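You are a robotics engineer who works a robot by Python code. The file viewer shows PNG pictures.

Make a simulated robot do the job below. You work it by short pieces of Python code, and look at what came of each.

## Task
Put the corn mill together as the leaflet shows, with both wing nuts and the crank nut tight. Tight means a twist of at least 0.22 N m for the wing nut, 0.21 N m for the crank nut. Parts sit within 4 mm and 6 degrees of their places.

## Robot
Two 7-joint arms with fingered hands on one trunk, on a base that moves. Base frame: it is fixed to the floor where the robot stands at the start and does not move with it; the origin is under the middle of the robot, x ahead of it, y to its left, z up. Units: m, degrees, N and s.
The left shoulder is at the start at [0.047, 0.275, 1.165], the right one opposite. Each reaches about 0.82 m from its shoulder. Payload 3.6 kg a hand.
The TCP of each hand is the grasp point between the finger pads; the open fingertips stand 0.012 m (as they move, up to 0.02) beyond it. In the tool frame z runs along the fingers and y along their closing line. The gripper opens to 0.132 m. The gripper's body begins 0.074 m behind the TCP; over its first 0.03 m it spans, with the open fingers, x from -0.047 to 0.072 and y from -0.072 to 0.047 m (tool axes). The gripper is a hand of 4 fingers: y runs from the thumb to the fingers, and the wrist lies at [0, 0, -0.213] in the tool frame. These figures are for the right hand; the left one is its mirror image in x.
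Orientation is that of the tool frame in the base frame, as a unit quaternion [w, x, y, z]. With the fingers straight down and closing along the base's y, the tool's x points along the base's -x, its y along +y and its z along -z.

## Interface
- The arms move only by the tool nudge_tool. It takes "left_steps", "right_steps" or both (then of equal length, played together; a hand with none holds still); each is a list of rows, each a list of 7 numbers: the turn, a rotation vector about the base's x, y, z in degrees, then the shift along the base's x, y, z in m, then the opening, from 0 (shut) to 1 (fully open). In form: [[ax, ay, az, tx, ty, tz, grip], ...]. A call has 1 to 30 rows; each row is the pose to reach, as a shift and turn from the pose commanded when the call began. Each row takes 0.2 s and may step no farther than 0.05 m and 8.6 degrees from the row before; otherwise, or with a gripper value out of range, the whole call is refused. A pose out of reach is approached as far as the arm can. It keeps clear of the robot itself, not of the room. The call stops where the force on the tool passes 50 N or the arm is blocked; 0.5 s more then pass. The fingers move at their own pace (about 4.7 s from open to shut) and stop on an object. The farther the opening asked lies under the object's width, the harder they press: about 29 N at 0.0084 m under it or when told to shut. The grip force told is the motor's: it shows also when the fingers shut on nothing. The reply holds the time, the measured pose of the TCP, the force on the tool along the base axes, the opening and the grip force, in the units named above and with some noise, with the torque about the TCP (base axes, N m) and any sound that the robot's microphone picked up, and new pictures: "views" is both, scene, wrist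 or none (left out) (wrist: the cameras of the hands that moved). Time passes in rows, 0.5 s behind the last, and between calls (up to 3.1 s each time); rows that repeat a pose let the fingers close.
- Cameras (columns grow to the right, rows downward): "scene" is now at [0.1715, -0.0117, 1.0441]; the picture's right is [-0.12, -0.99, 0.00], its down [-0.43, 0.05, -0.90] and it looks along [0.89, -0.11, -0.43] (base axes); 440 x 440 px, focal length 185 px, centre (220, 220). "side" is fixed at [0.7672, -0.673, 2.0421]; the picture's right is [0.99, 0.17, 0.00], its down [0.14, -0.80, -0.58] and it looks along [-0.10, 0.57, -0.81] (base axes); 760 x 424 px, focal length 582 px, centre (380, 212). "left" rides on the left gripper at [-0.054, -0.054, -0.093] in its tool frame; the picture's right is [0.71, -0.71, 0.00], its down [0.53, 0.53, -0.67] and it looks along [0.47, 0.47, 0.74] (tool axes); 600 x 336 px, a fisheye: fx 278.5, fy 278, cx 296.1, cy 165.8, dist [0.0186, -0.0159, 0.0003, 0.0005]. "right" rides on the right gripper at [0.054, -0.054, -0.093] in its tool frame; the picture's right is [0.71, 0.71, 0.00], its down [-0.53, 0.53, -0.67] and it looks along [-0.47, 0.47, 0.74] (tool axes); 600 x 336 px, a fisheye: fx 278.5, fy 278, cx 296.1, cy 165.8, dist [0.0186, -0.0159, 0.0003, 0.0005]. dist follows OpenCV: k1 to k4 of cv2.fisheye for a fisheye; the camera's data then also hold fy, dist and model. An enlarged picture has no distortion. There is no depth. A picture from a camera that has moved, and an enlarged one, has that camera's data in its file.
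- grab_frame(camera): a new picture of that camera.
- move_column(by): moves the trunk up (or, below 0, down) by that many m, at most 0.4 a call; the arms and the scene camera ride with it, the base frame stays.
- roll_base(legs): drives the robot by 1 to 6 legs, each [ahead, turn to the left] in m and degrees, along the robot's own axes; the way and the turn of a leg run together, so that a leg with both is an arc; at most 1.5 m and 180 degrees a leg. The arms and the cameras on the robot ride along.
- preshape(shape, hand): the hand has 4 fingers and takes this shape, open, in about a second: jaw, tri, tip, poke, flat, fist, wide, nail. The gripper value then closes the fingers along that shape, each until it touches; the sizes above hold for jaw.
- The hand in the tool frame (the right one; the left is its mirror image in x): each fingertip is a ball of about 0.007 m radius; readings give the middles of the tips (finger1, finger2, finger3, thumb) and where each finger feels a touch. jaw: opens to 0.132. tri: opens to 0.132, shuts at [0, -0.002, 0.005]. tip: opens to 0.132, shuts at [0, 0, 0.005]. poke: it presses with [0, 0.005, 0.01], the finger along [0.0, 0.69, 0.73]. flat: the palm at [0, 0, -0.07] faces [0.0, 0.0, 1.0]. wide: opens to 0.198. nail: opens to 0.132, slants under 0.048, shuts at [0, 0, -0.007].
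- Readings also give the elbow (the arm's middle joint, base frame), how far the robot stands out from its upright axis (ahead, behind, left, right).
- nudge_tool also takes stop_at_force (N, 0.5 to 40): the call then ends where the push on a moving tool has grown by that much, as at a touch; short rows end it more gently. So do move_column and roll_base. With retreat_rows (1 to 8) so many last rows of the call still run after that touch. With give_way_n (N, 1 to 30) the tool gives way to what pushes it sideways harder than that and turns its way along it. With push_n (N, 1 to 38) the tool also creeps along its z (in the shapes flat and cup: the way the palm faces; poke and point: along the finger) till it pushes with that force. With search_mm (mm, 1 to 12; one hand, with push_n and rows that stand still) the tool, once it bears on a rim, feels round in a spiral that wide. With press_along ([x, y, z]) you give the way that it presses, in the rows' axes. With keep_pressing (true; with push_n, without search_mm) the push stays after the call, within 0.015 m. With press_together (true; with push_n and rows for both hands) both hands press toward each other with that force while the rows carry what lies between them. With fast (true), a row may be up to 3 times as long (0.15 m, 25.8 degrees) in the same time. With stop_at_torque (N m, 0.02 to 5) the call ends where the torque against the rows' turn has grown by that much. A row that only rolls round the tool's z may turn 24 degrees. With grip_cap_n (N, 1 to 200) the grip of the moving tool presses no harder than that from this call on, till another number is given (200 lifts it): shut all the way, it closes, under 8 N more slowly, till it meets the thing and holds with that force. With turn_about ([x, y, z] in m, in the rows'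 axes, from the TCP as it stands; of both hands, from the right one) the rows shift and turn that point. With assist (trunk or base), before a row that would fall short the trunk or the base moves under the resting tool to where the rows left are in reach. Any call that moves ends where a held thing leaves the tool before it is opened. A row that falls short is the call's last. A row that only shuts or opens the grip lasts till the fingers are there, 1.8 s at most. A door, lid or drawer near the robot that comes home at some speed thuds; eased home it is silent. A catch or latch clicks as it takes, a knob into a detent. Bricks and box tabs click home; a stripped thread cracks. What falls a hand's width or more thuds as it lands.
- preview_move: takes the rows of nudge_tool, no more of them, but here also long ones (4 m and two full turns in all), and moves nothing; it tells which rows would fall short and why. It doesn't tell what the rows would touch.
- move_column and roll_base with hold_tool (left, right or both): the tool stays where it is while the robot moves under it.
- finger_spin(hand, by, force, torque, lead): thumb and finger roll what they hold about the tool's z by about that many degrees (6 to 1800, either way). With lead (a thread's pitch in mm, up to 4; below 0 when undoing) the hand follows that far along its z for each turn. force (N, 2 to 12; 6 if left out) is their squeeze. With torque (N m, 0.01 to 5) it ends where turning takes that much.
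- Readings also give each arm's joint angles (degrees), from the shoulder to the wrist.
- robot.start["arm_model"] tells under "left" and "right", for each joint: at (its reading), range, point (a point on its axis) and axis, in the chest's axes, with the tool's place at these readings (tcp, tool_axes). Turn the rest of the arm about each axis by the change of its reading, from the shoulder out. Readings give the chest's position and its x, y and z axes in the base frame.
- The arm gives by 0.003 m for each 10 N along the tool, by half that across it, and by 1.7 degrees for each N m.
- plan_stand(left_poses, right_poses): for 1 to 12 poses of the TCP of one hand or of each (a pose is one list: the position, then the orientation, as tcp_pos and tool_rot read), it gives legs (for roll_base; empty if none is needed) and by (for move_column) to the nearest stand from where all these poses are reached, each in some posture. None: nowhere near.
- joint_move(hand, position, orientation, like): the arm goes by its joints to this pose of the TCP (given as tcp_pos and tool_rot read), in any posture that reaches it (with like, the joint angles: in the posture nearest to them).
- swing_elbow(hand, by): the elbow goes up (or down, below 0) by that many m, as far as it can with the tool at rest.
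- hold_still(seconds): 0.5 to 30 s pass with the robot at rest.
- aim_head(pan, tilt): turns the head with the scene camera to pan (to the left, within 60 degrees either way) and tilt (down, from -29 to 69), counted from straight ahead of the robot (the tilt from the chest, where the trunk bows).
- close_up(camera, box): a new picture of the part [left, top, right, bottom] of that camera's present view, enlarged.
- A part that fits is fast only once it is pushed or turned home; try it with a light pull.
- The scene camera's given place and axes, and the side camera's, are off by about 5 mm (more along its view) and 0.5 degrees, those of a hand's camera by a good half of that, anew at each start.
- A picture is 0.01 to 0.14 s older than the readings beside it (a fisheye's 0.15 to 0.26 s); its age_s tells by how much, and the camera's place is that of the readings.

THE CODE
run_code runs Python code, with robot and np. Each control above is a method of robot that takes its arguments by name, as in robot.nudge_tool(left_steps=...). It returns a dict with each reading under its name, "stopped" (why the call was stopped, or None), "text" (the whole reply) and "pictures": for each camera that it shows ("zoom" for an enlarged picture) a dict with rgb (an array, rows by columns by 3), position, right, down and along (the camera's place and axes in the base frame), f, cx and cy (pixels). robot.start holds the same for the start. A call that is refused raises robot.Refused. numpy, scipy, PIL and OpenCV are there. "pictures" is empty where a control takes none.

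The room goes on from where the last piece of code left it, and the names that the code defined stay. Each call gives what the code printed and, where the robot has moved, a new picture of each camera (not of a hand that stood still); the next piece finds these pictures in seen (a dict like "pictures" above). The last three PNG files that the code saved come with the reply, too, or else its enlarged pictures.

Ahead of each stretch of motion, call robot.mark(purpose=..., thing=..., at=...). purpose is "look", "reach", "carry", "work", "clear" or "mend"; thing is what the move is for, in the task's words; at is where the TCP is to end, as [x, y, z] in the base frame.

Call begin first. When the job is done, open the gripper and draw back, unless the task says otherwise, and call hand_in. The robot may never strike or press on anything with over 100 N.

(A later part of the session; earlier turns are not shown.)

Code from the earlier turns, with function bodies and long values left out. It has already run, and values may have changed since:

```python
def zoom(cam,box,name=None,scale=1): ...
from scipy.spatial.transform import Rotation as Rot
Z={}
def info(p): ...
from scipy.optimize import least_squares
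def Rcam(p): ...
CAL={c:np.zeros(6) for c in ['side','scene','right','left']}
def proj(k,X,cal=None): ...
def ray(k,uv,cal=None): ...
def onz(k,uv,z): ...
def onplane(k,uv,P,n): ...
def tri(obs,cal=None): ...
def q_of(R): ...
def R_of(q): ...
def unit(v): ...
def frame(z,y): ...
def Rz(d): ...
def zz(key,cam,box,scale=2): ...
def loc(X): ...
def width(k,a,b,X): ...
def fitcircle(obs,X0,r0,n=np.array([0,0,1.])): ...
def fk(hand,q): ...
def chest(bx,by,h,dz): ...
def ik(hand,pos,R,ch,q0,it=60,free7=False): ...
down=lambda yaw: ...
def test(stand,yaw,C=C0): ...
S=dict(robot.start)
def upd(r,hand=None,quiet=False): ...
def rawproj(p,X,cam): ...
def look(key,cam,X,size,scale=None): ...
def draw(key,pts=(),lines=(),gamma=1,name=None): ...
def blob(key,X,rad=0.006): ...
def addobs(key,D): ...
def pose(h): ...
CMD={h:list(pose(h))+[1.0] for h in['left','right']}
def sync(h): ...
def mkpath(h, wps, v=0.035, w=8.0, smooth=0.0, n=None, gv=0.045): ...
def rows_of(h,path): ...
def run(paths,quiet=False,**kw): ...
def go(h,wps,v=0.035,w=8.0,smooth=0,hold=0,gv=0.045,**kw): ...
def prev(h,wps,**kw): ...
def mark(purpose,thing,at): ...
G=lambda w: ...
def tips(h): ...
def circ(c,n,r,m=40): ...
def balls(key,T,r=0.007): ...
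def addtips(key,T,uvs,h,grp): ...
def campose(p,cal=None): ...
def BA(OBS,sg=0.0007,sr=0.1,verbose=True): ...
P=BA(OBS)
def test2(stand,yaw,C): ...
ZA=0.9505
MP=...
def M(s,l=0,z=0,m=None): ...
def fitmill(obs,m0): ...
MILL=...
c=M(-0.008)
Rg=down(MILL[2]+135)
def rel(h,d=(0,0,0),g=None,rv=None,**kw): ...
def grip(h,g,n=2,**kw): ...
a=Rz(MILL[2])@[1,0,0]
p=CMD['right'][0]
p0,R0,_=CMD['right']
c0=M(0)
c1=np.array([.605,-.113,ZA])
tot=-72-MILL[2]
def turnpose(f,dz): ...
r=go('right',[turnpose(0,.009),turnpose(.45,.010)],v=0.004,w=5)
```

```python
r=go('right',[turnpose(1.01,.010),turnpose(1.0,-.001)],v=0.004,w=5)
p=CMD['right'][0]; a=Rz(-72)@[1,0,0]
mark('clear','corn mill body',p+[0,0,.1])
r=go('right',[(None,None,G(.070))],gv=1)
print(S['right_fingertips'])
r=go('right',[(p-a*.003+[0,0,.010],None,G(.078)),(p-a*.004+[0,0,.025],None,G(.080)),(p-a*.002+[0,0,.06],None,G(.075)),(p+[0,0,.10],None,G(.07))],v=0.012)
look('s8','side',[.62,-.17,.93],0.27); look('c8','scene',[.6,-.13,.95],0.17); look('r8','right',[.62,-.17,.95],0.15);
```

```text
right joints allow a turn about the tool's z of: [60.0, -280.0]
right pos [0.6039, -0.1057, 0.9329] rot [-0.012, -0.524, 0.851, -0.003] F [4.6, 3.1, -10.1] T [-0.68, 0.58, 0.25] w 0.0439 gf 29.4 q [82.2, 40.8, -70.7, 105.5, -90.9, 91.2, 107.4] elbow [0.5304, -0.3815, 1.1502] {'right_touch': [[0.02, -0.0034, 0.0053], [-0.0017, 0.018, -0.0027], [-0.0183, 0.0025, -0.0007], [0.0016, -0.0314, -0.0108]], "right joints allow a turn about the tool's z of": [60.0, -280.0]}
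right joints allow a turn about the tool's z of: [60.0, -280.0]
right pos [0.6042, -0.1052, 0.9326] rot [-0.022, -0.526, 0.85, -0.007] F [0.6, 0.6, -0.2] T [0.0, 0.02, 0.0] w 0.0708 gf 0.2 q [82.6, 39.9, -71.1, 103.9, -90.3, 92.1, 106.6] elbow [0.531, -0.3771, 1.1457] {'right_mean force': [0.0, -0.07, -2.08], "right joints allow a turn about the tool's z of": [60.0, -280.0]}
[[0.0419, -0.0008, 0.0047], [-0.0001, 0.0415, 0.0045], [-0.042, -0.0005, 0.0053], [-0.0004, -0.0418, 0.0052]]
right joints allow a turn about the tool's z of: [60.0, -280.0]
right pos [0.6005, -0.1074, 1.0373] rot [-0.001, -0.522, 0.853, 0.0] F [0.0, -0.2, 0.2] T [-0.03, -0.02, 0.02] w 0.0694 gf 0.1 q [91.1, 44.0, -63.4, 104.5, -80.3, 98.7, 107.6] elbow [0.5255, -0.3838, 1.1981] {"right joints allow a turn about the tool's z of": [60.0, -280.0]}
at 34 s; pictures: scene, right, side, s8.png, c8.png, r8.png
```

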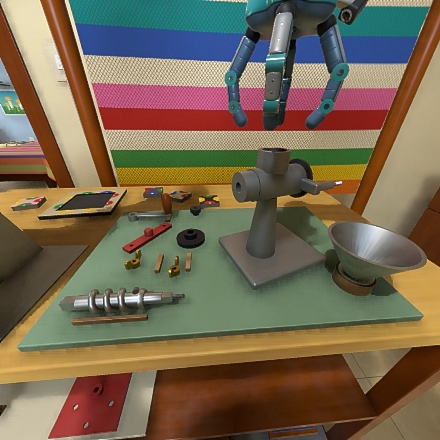

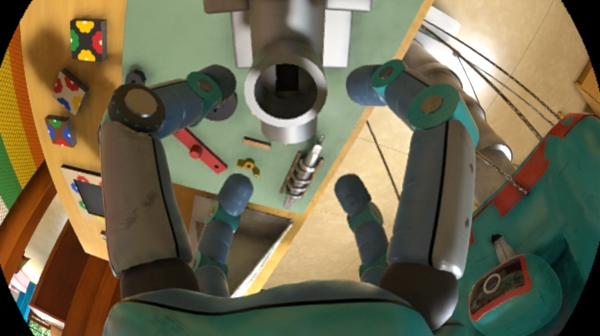

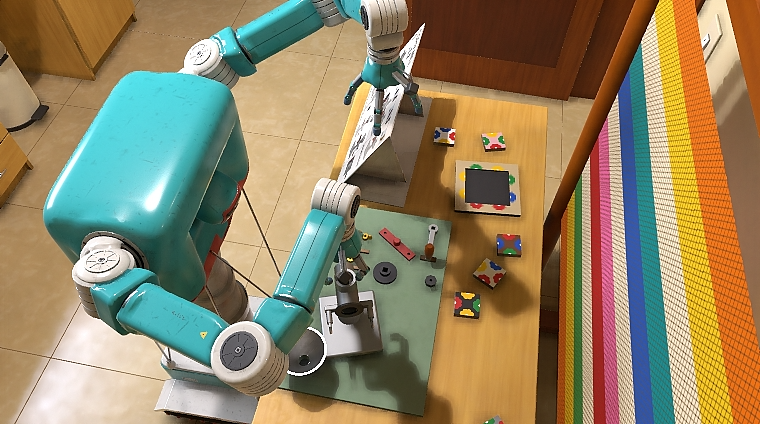

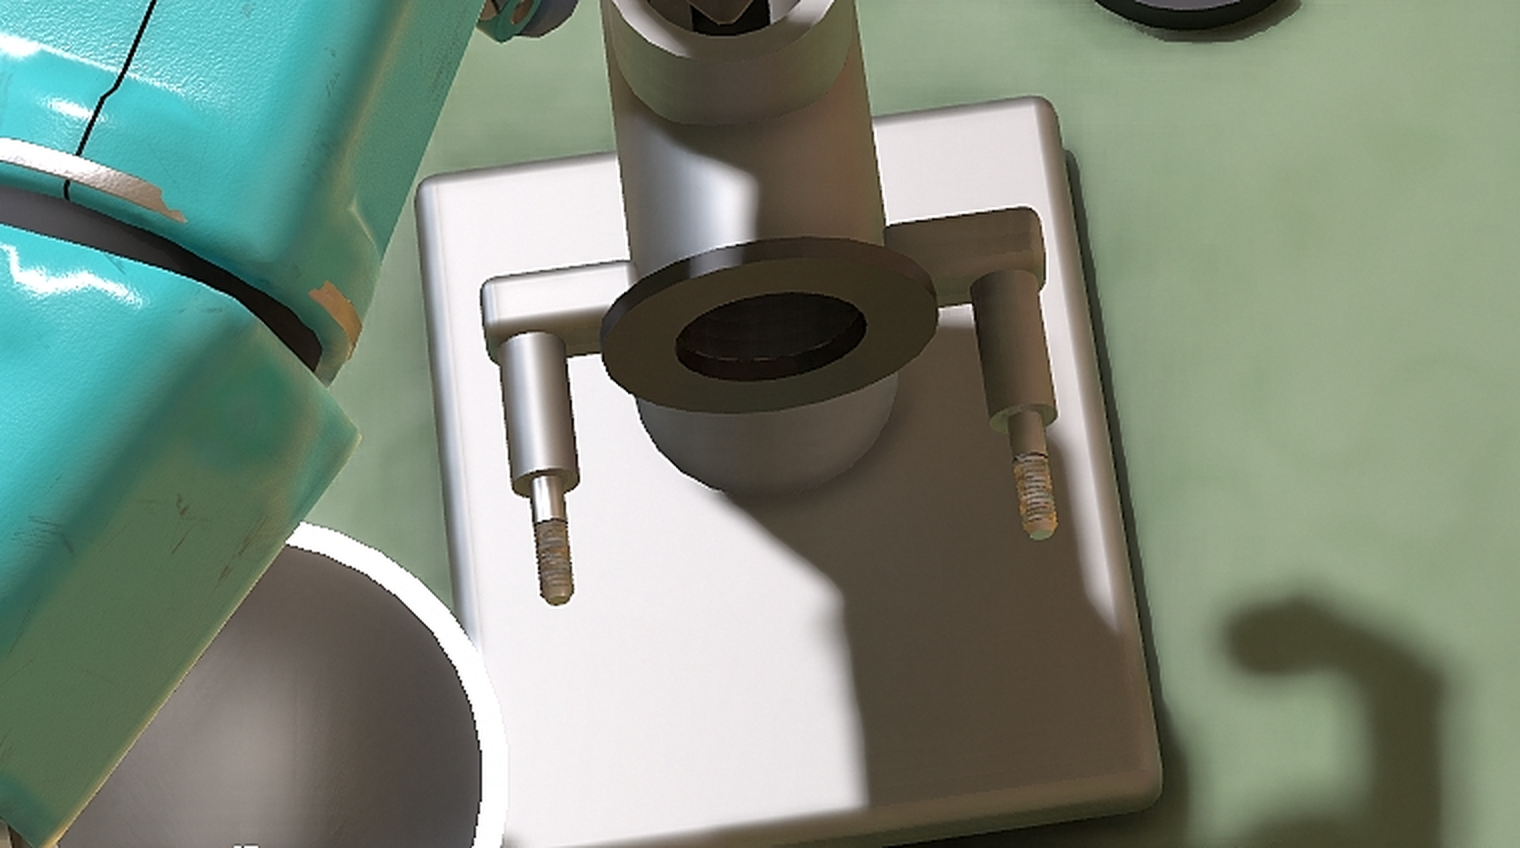

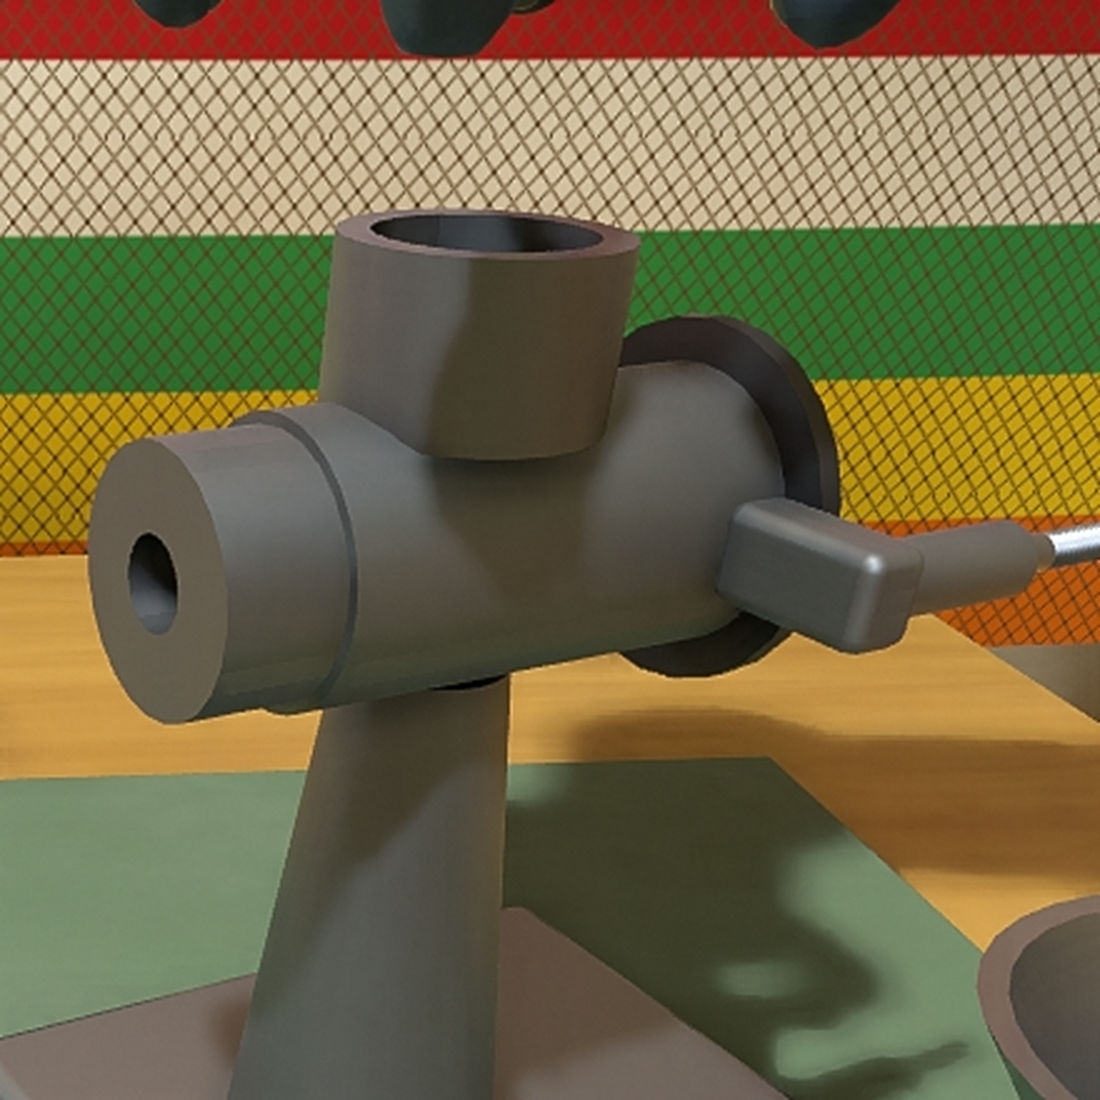

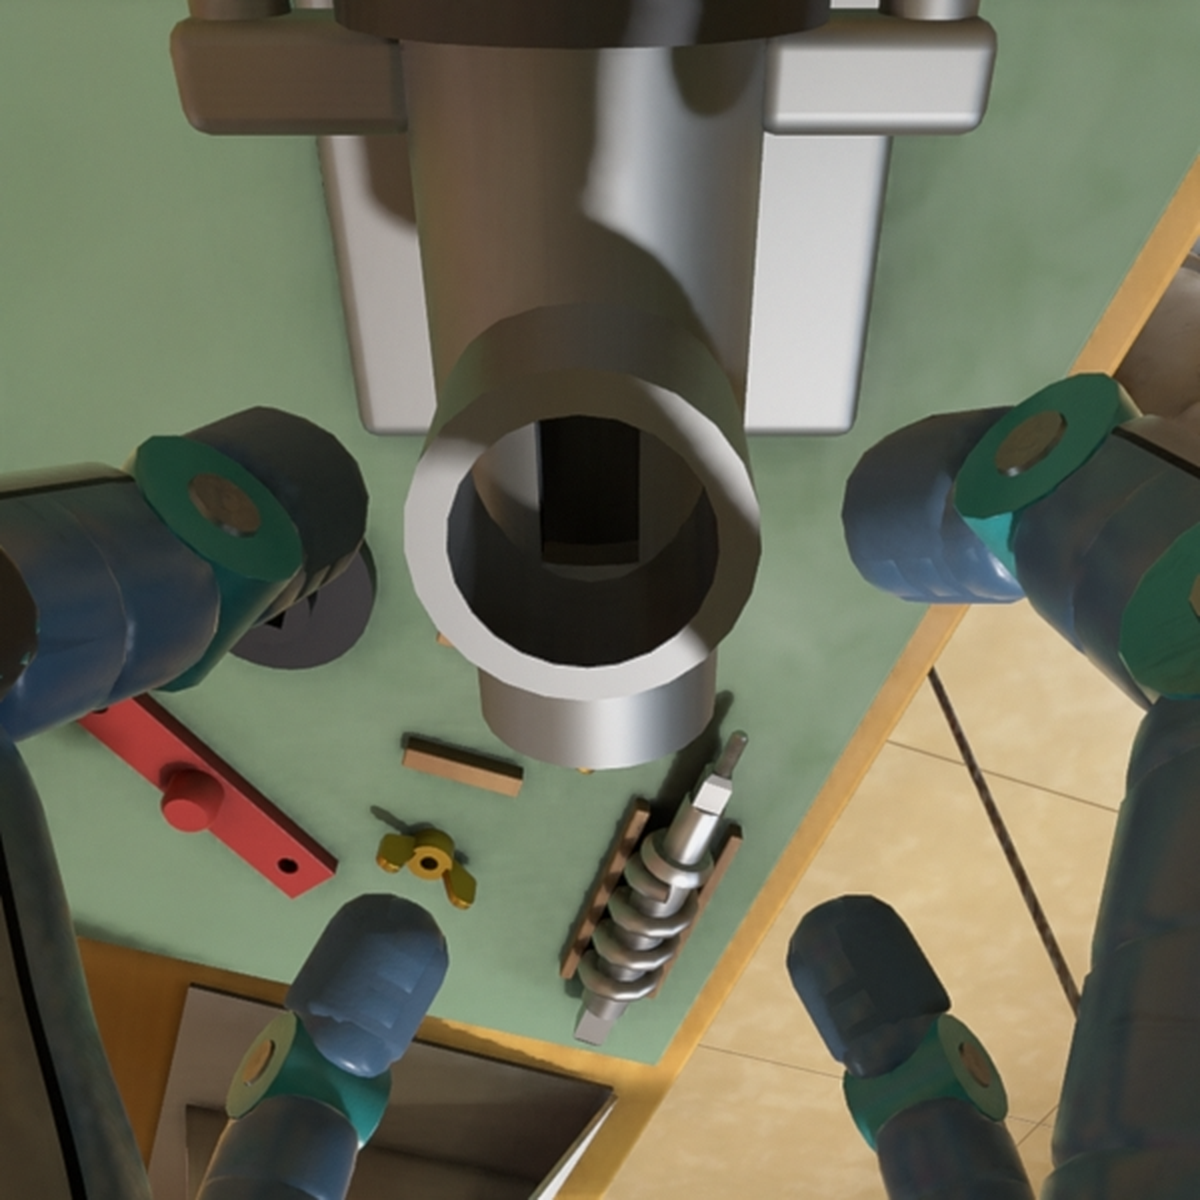

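```python
MILL=fitmill([('s8','studL',(1040,535)),('s8','studR',(557,600)),('s8','postL',(1024,416)),('s8','postR',(546,483)),('s8','bore',(771,336)),('c8','back',(153,583)),('c8','neck',(487,232)),('r8','neck',(583,549))],[.605,-.113,-72])
za=0.826
def augfeat(k,D): 
    for n,uv in D.items(): print(k,n,onz(k,uv,za))
augfeat('s_parts',dict(tip=(233,722),fl0=(298,505),core_end=(388,190),end=(405,108)))
augfeat('l1',dict(end=(248,628),core_end=(327,550),farcrest=(345,440),nearcrest=(468,522),collar=(688,228),thr0=(893,50)))
AUG_END=np.array([0.5238,0.1702,za]); AUG_DIR=unit(P['augtip']*[1,1,0]-AUG_END*[1,1,0]); hd=np.degrees(np.arctan2(AUG_DIR[1],AUG_DIR[0])); print(hd)
g=AUG_END+AUG_DIR*0.0195; Rg=down(hd+315)
wr=[([.575,-.02,1.03],down(115),None),([.535,.12,0.96],down(190),None),([g[0],g[1],0.875],Rg,G(.066))]
wl=[([.62,.39,1.19],None,None)]
prev('right',wr); prev('left',wl)
mark('reach','auger',[g[0],g[1],za+.005])
r=run({'right':mkpath('right',wr,smooth=3),'left':mkpath('left',wl,v=0.025)})
look('r9','right',g+AUG_DIR*.04,0.2); look('c9','scene',g+AUG_DIR*.04+[0,0,.02],0.2)
T=tips('right')
for k in['r9','c9']: draw(k,list(P.values())+[g,AUG_END],balls(k,T))
```

```text
mill [  0.605   -0.1138 -71.7415] [ 0.3 -0.5  0.   0.3 -0.2  0.1 -0.4  0.2 -0.5 -0.3 -0.2  0.4 -0.4  0.1
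 -0.4 -0.8]
s_parts tip [0.5201 0.0145 0.826 ]
s_parts fl0 [0.522  0.0672 0.826 ]
s_parts core_end [0.5239 0.1476 0.826 ]
s_parts end [0.5231 0.1691 0.826 ]
l1 end [0.5235 0.1681 0.826 ]
l1 core_end [0.5241 0.1478 0.826 ]
l1 farcrest [0.5375 0.1333 0.826 ]
l1 nearcrest [0.5085 0.1251 0.826 ]
l1 collar [0.5215 0.0681 0.826 ]
l1 thr0 [0.5195 0.0287 0.826 ]
-91.3754949271621
right hand would fall short: row 21 (row 21: the arm would meet the robot's body; short by 0.017 m and 6.0 degrees; the last pose is in reach with the trunk moved by -0.25 m; with assist the robot looks for a place from which the rows are in reach)
right fingertips at the last pose, as now bent (base frame): [[0.55, 0.179, 0.868], [0.549, 0.122, 0.869], [0.491, 0.123, 0.868], [0.492, 0.182, 0.868]]
every row is in reach
left fingertips at the last pose, as now bent (base frame): [[0.692, 0.389, 1.186], [0.619, 0.462, 1.186], [0.546, 0.389, 1.186], [0.619, 0.316, 1.186]]
right hand out of reach, approached as far as the arm can: row 21 (row 21: the arm would meet the robot's body; short by 0.018 m and 7.0 degrees) | left joints allow a turn about the tool's z of: [110.0, -230.0] | right joints allow a turn about the tool's z of: [170.0, -20.0]
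left pos [0.6185, 0.3888, 1.1927] rot [-0.001, 0.0, 1.0, 0.0] F [-0.4, 0.6, -0.7] T [-0.02, -0.01, 0.0] w 0.1321 gf 0.0 q [109.8, 82.5, -77.8, 89.2, -65.7, 109.9, -56.1] elbow [0.3811, 0.5161, 1.2977] {"left joints allow a turn about the tool's z of": [110.0, -230.0]}
right pos [0.5229, 0.1457, 0.8912] rot [-0.001, 0.948, 0.318, 0.0] F [-0.1, 0.1, 0.9] T [0.02, 0.02, 0.01] w 0.0665 gf 0.1 q [92.0, -3.0, -76.2, 74.1, -94.9, 86.0, -32.6] elbow [0.5153, -0.1445, 1.129] {'right hand out of reach, approached as far as the arm can': "row 21 (row 21: the arm would meet the robot's body; short by 0.018 m and 7.0 degrees)", "right joints allow a turn about the tool's z of": [170.0, -20.0]}
at 39 s; pictures: scene, right, left, side, r9.png, c9.png
```

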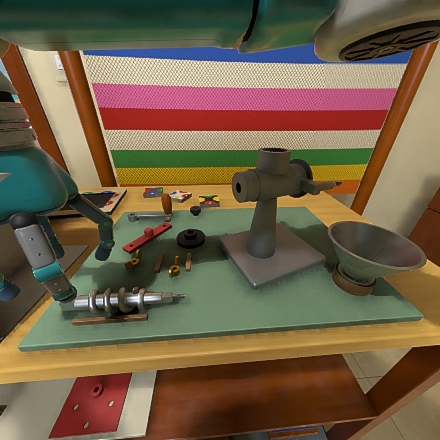

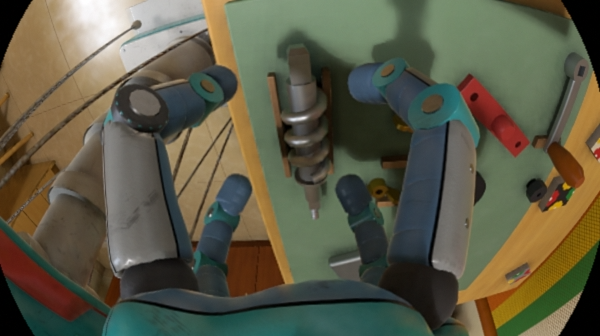

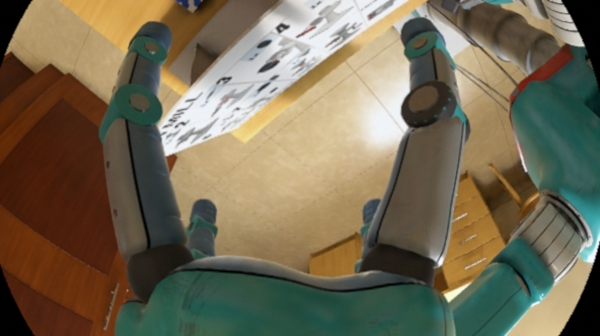

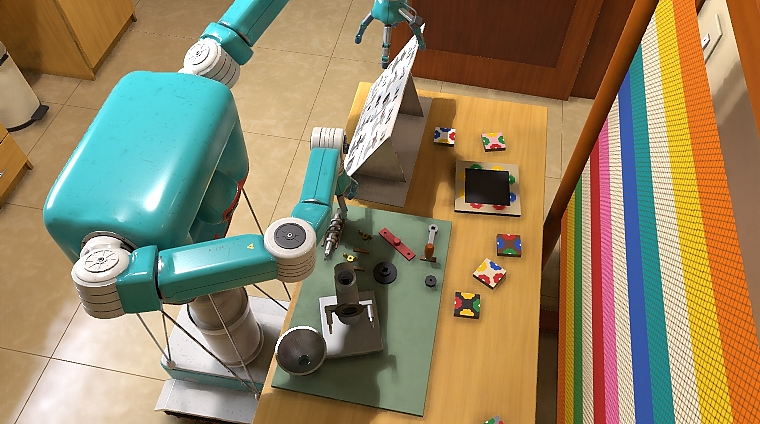

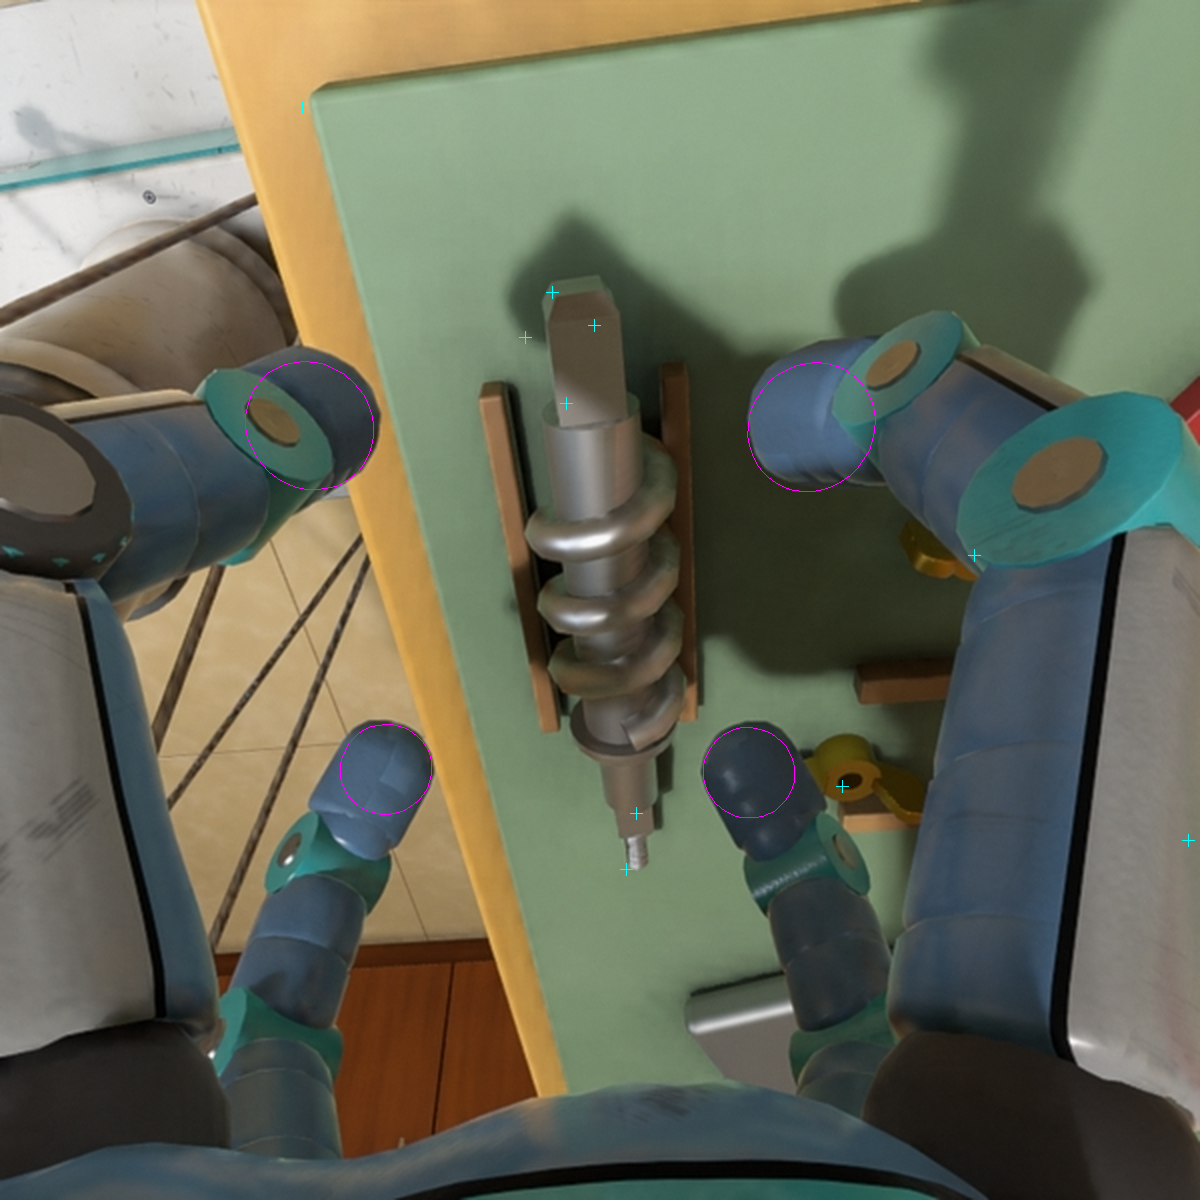

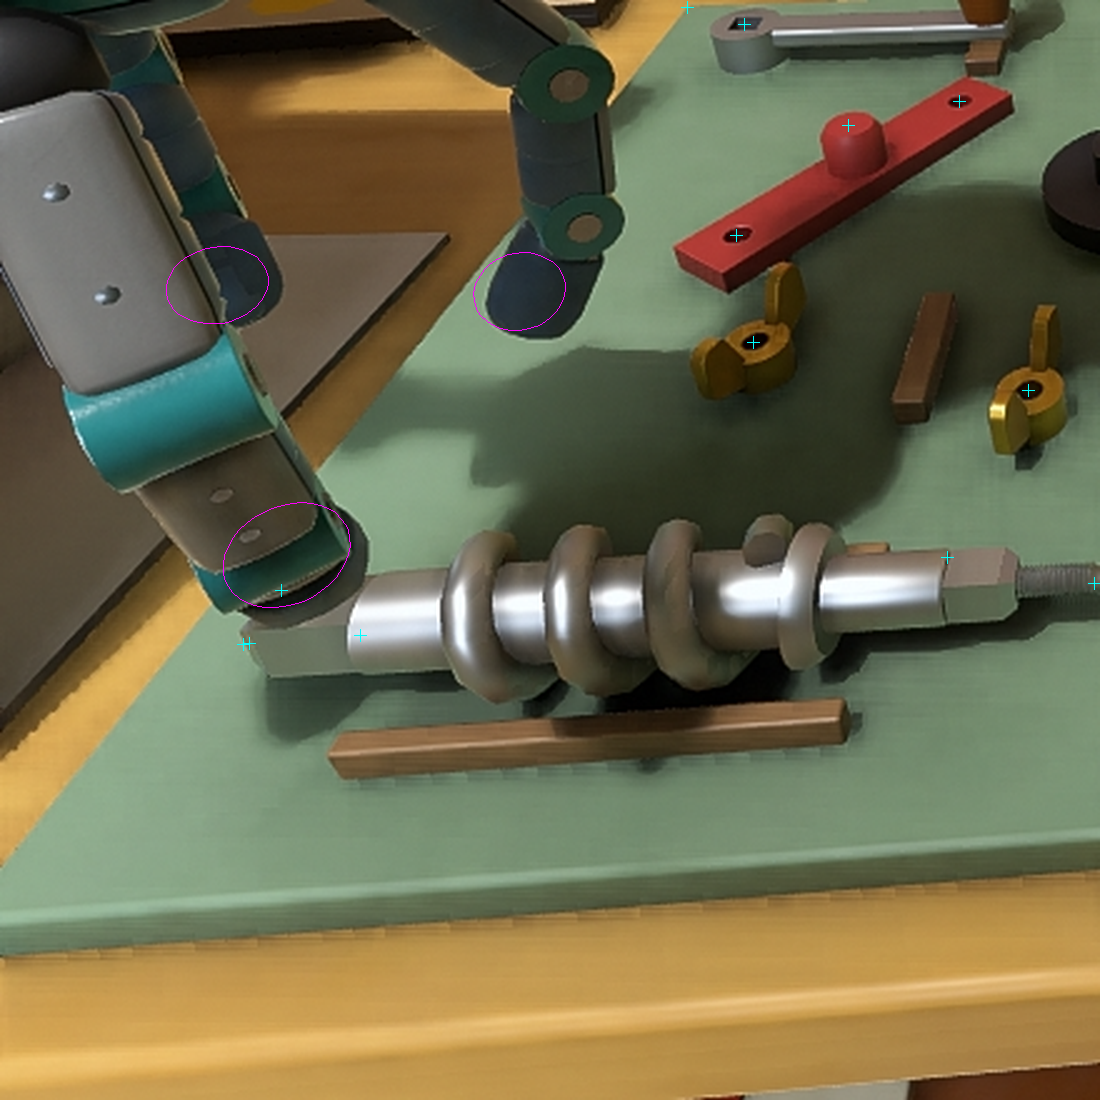

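```python
sync('right')
def pv1(h,p,R):
    p0,R0,g=CMD[h]; t=robot.preview_move(**{h+'_steps':rows_of(h,mkpath(h,[(p,R,None)],v=0.02,n=12))})['text']; return t.split('\n')[0]
for yaw in[hd+315,hd+225,hd+135,hd+405]:
    print(round(yaw),pv1('right',[g[0],g[1],.831],down(yaw)))
for n,p in dict(w1=[.603,.103,.82],w2=[.58,.034,.82],bar=[.685,.097,.823],disc=[.669,.011,.826],a2=[.56,.15,.831],a3=[.524,.11,.831]).items(): print(n,pv1('right',p,down(135)))
print(robot.plan_stand(right_poses=[[g[0],g[1],.831]+q_of(Rg)])['text'])
print(S['chest position'],S['trunk travel left (down, up)'])
```

```text
224 right hand would fall short: row 2, 3, 4, 5, 6, 7, 8, 9, 10, 11, 12 (row 2: the arm would meet the robot's body; short by 0.005 m and 0.0 degrees; the last pose is in reach with the trunk moved by -0.25 m; with assist the robot looks for a place from which the rows are in reach)
134 right hand would fall short: row 2, 3, 4, 5, 6, 7, 8, 9, 10, 11, 12 (row 2: the arm would meet the robot's body; short by 0.004 m and 6.0 degrees; the last pose is in reach with the trunk moved by -0.25 m; with assist the robot looks for a place from which the rows are in reach)
44 right hand would fall short: row 2, 3, 4, 5, 6, 7, 8, 9, 10, 11, 12 (row 2: the arm would meet the robot's body; short by 0.004 m and 10.0 degrees; the last pose is in reach with the trunk moved by -0.25 m; with assist the robot looks for a place from which the rows are in reach)
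314 right hand would fall short: row 3, 4, 5, 6, 7, 8, 9, 10, 11, 12 (row 3: the arm would meet the robot's body; short by 0.007 m and 10.0 degrees; the last pose is in reach with the trunk moved by -0.35 m; with assist the robot looks for a place from which the rows are in reach)
w1 every row is in reach
w2 every row is in reach
bar right hand would fall short: row 10, 11, 12 (row 10: the arm would meet the robot's body; short by 0.015 m and 7.0 degrees; the last pose is in reach with the trunk moved by -0.1 m; with assist the robot looks for a place from which the rows are in reach)
disc every row is in reach
a2 right hand would fall short: row 2, 3, 4, 5, 6, 7, 8, 9, 10, 11, 12 (row 2: the arm would meet the robot's body; short by 0.005 m and 6.0 degrees; the last pose is in reach with the trunk moved by -0.3 m; with assist the robot looks for a place from which the rows are in reach)
a3 every row is in reach
legs: [[0.0, -90.0], [-0.075, 0.0], [0.0, 90.0]]
by: 0.0
[0.1937, -0.0003, 1.1401] [-0.417, 0.258]
at 39 s; pictures: scene, side
```

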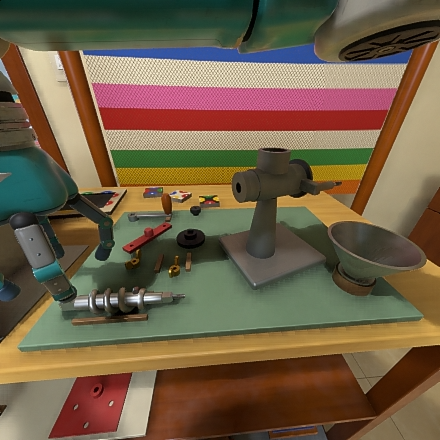

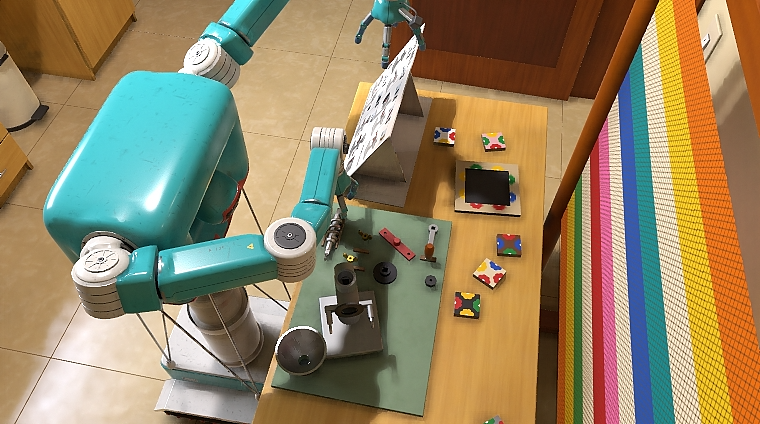

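```python
ch=chest(.157,-.002,11,0)
for n,p in dict(aug=[.524,.15,.83],bar=[.685,.097,.823],cnut=[.779,.002,.83],hub=[.768,.152,.82]).items():
    q,e,pts=ik('right',p,down(135),ch,S['right_joint angles']); print(n,np.round(q),round(e*1000,1),pts[3])
mark('reach','auger',[g[0],g[1],za+.005])
r=upd(robot.roll_base(legs=[[-0.03,11]],hold_tool='right')); sync('right'); sync('left'); print(S['robot x, y, heading'])
for yaw in[hd+315,hd+225,hd+405]:
    print(round(yaw),pv1('right',[g[0],g[1],.831],down(yaw)))
print(pv1('right',[.685,.097,.823],down(135)))
```

```text
aug [  81.    6.  -79.   77. -102.   83.   52.] 0.1 [ 0.5325 -0.1367  1.0817]
bar [ 82.   8. -76.  47. -98.  80.  20.] 0.0 [ 0.5388 -0.1474  1.0881]
cnut [ 82.  12. -74.  26. -94.  80.  -4.] 0.1 [ 0.5462 -0.1622  1.0958]
hub [ 87. -12. -76.   2. -93.  76.  -5.] 66.5 [ 0.5109 -0.0948  1.0895]
left pos [0.5014, 0.4648, 1.1926] rot [-0.002, -0.099, 0.995, 0.0] F [-0.2, 0.6, -0.6] T [0.01, -0.01, 0.03] w 0.1321 gf 0.0 q [108.9, 83.4, -77.1, 88.1, -66.4, 110.5, -57.9] elbow [0.2431, 0.5343, 1.2931] {}
right pos [0.5196, 0.1471, 0.8916] rot [0.001, 0.947, 0.322, -0.001] F [-0.6, 0.3, -0.1] T [0.01, 0.06, 0.02] w 0.0663 gf 0.1 q [89.2, 7.5, -76.5, 78.7, -94.6, 86.0, -28.1] elbow [0.5384, -0.1423, 1.1285] {}
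[0.1611, -0.0149, 11.4]
224 every row is in reach
134 every row is in reach
314 every row is in reach
every row is in reach
at 42 s; pictures: scene, right, left, side
```

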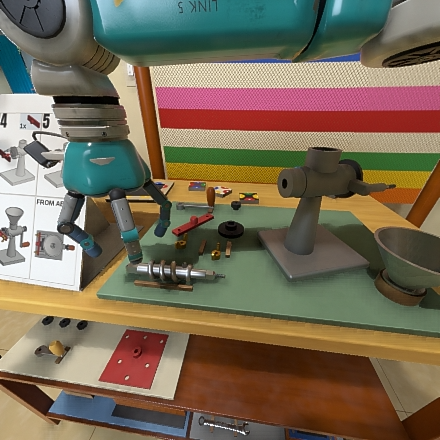

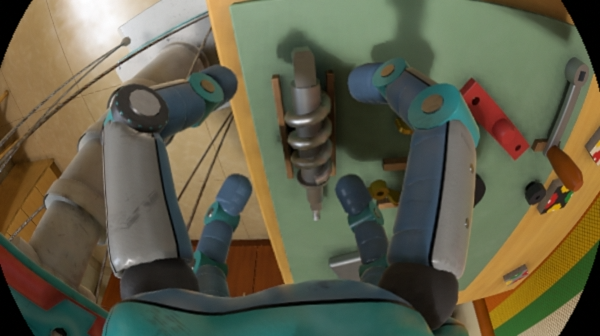

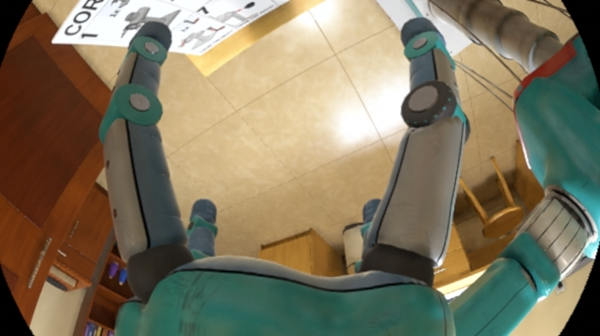

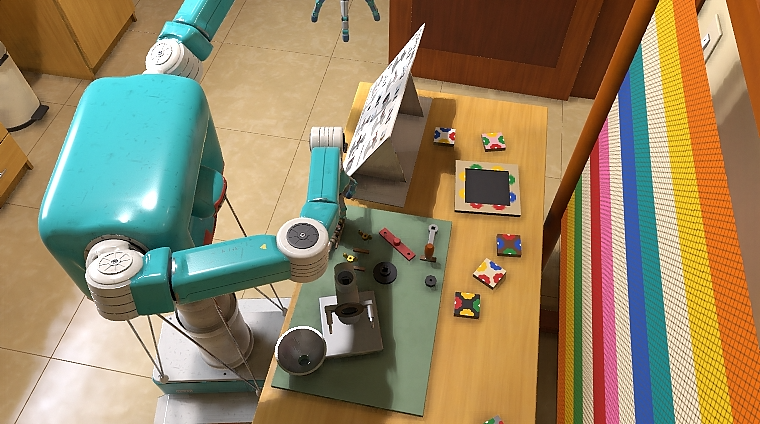

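```python
MNT={'right':(np.array([.054,-.054,-.093]),frame([-.4733,.4733,.743],[-.5254,.5254,-.6693])),'left':(np.array([-.054,-.054,-.093]),frame([.4733,.4733,.743],[.5254,.5254,-.6693]))}
def toolof(key,corr=True):
    p=Z[key]; m,Rm=MNT[p['cam']]; R=Rcam(p)@Rm.T; o=np.array(p['position'])
    g=CAL.get(p.get('grp')) if corr else None
    if g is not None: o=o+g[:3]; R=Rot.from_rotvec(g[3:]).as_matrix()@R
    return o-R@m,R
def pnp(key,obs,st=0.004,sr=0.25):
    p=Z[key]; p['grp']='G'+key; X=np.array([x for x,_ in obs]); U=np.array([u for _,u in obs],float); d=(X-p['position'])@p['along']
    def f(x):
        cal=dict(CAL); cal[p['grp']]=x
        return np.r_[((proj(key,X,cal)-U)/p['scale']/p['f']*d[:,None]/0.0004).ravel(),x[:3]/st,x[3:]/np.radians(sr)]
    s=least_squares(f,np.zeros(6),x_scale=.001); CAL[p['grp']]=s.x
    print('pnp',key,np.round(s.x[:3]*1000,1),np.round(np.degrees(s.x[3:]),2),'res',np.round(s.fun[:-6]*.4,1))
def tipsk(key):
    p,R=toolof(key); return np.array([p+R@np.array(t) for t in S[Z[key]['cam']+'_fingertips']])
AUG_END=np.array([0.5242,0.169,za]); g=AUG_END+AUG_DIR*0.0195
r=go('right',[([g[0]+.002,g[1],0.860],Rg,None)],v=0.015)
look('r9','right',g+AUG_DIR*.03,0.15); look('c9','scene',g+AUG_DIR*.04+[0,0,.02],0.2)
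print(toolof('r9')[0],pose('right')[0])
for k in['r9','c9']: draw(k,list(P.values())+[g,AUG_END],balls(k,tipsk('r9')))
```

```text
right joints allow a turn about the tool's z of: [210.0, -130.0]
right pos [0.5259, 0.1491, 0.8589] rot [0.001, 0.929, 0.371, -0.003] F [-0.5, -1.0, 0.3] T [0.01, 0.01, -0.01] w 0.0663 gf 0.0 q [86.8, 5.9, -79.1, 75.6, -96.4, 83.2, -35.8] elbow [0.535, -0.1346, 1.1113] {"right joints allow a turn about the tool's z of": [210.0, -130.0]}
[0.5248 0.1499 0.8591] [0.5259 0.1491 0.8589]
at 43 s; pictures: scene, right, side, r9.png, c9.png
```

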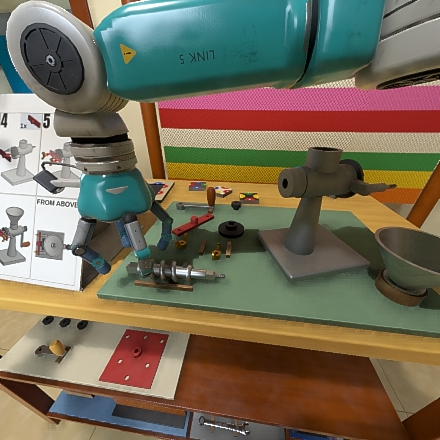

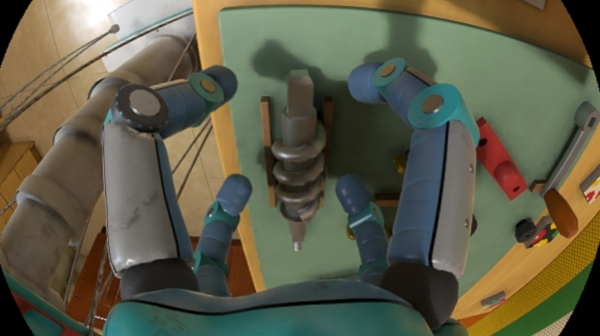

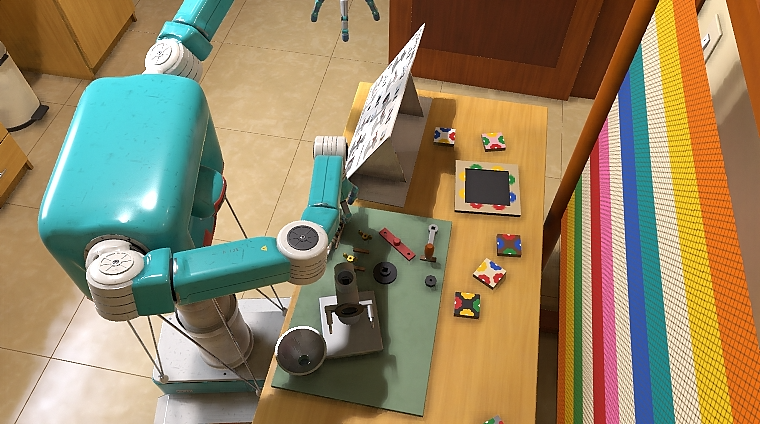

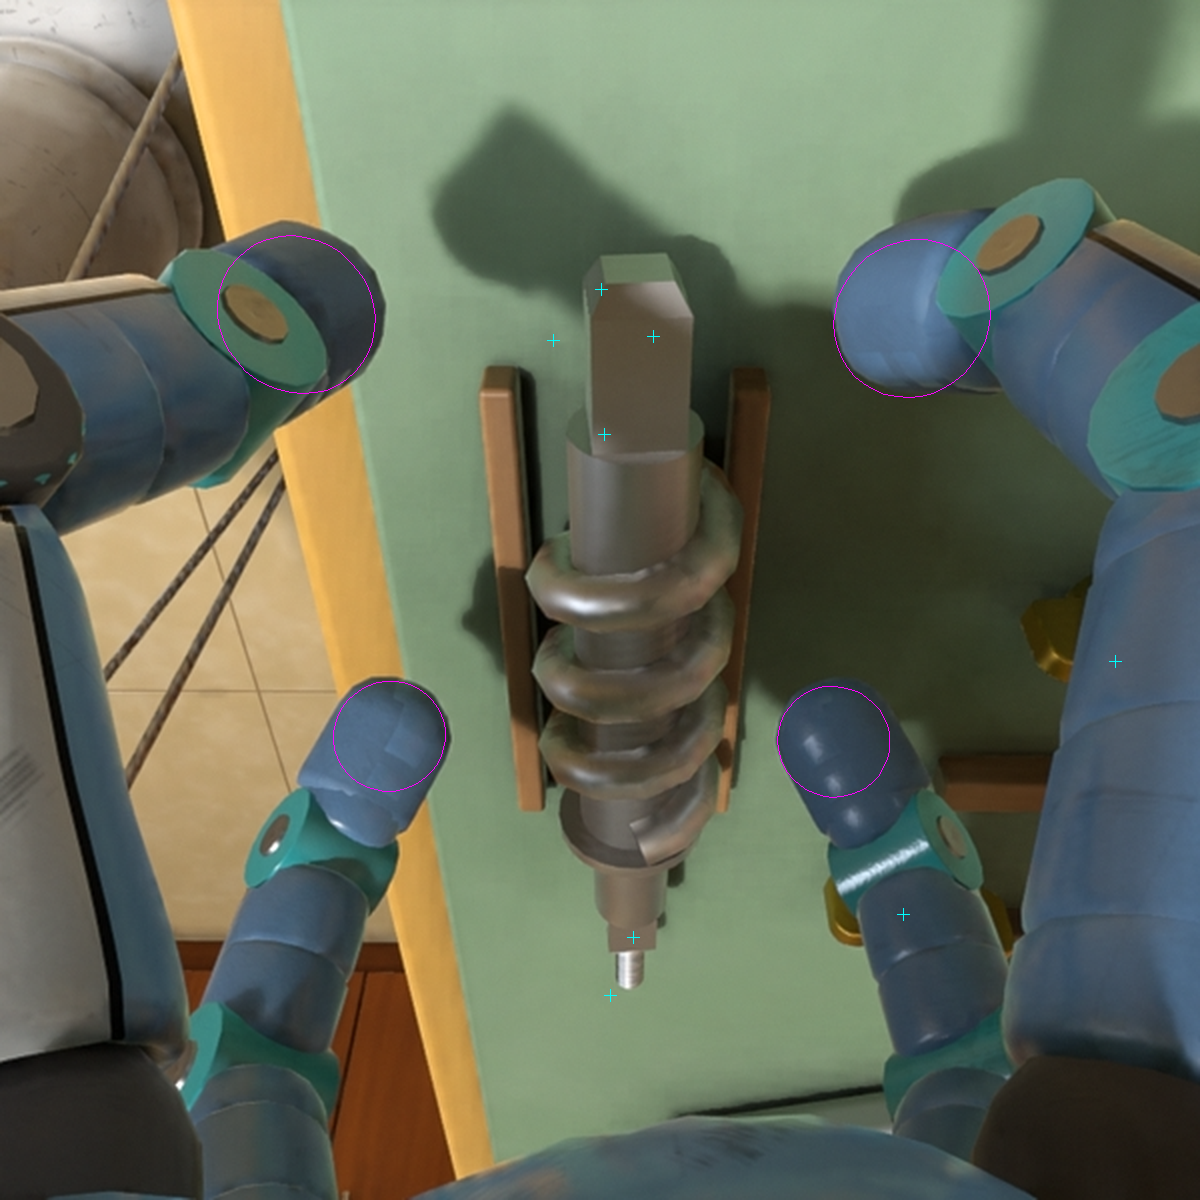

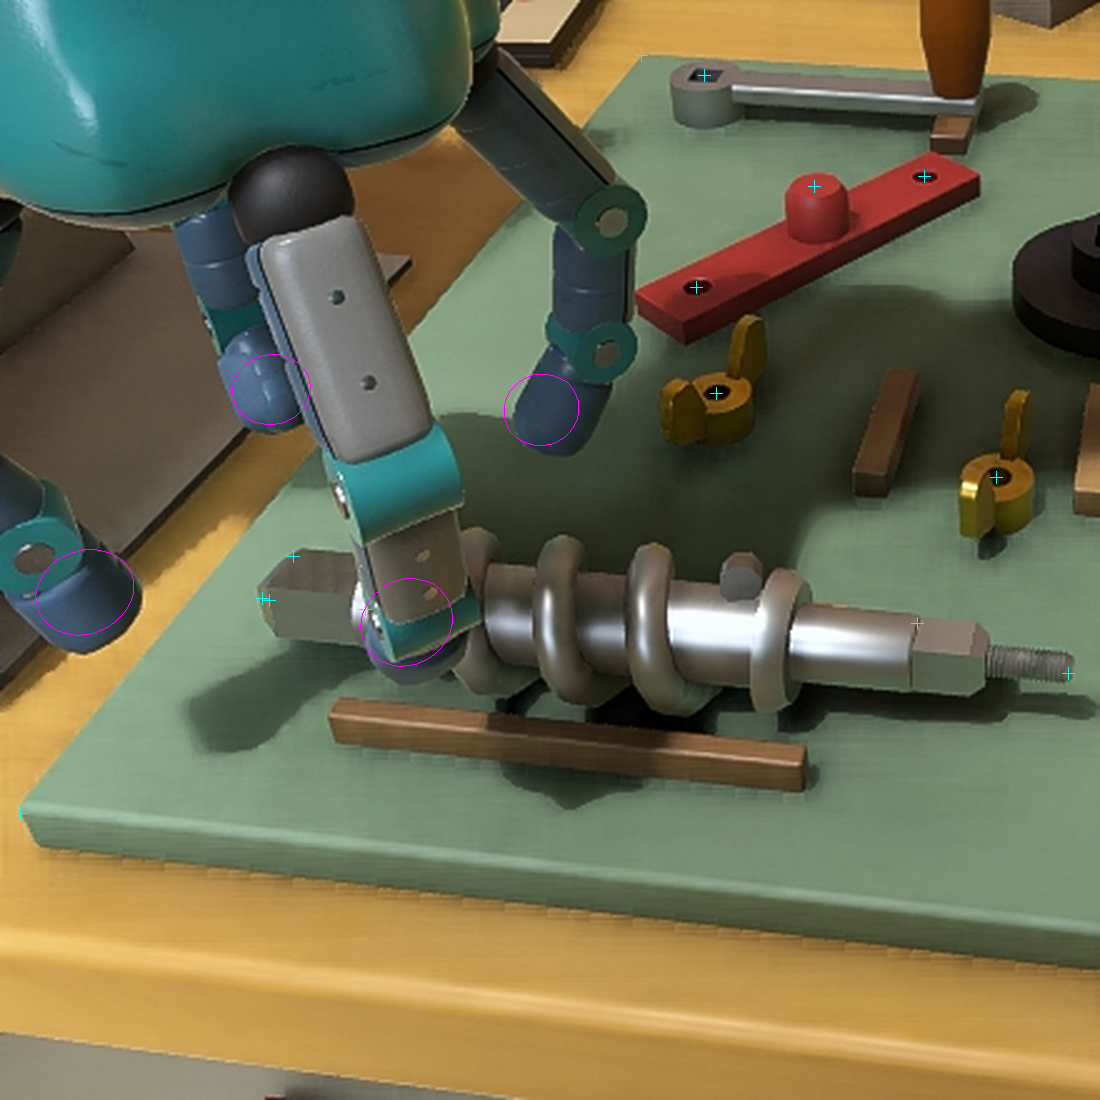

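```python
zz('r9b','right',[200,0,560,336],2.5); draw('r9b',list(P.values())+[M(*MP['back'])])
```

```text
at 43 s; pictures: r9b.png
```

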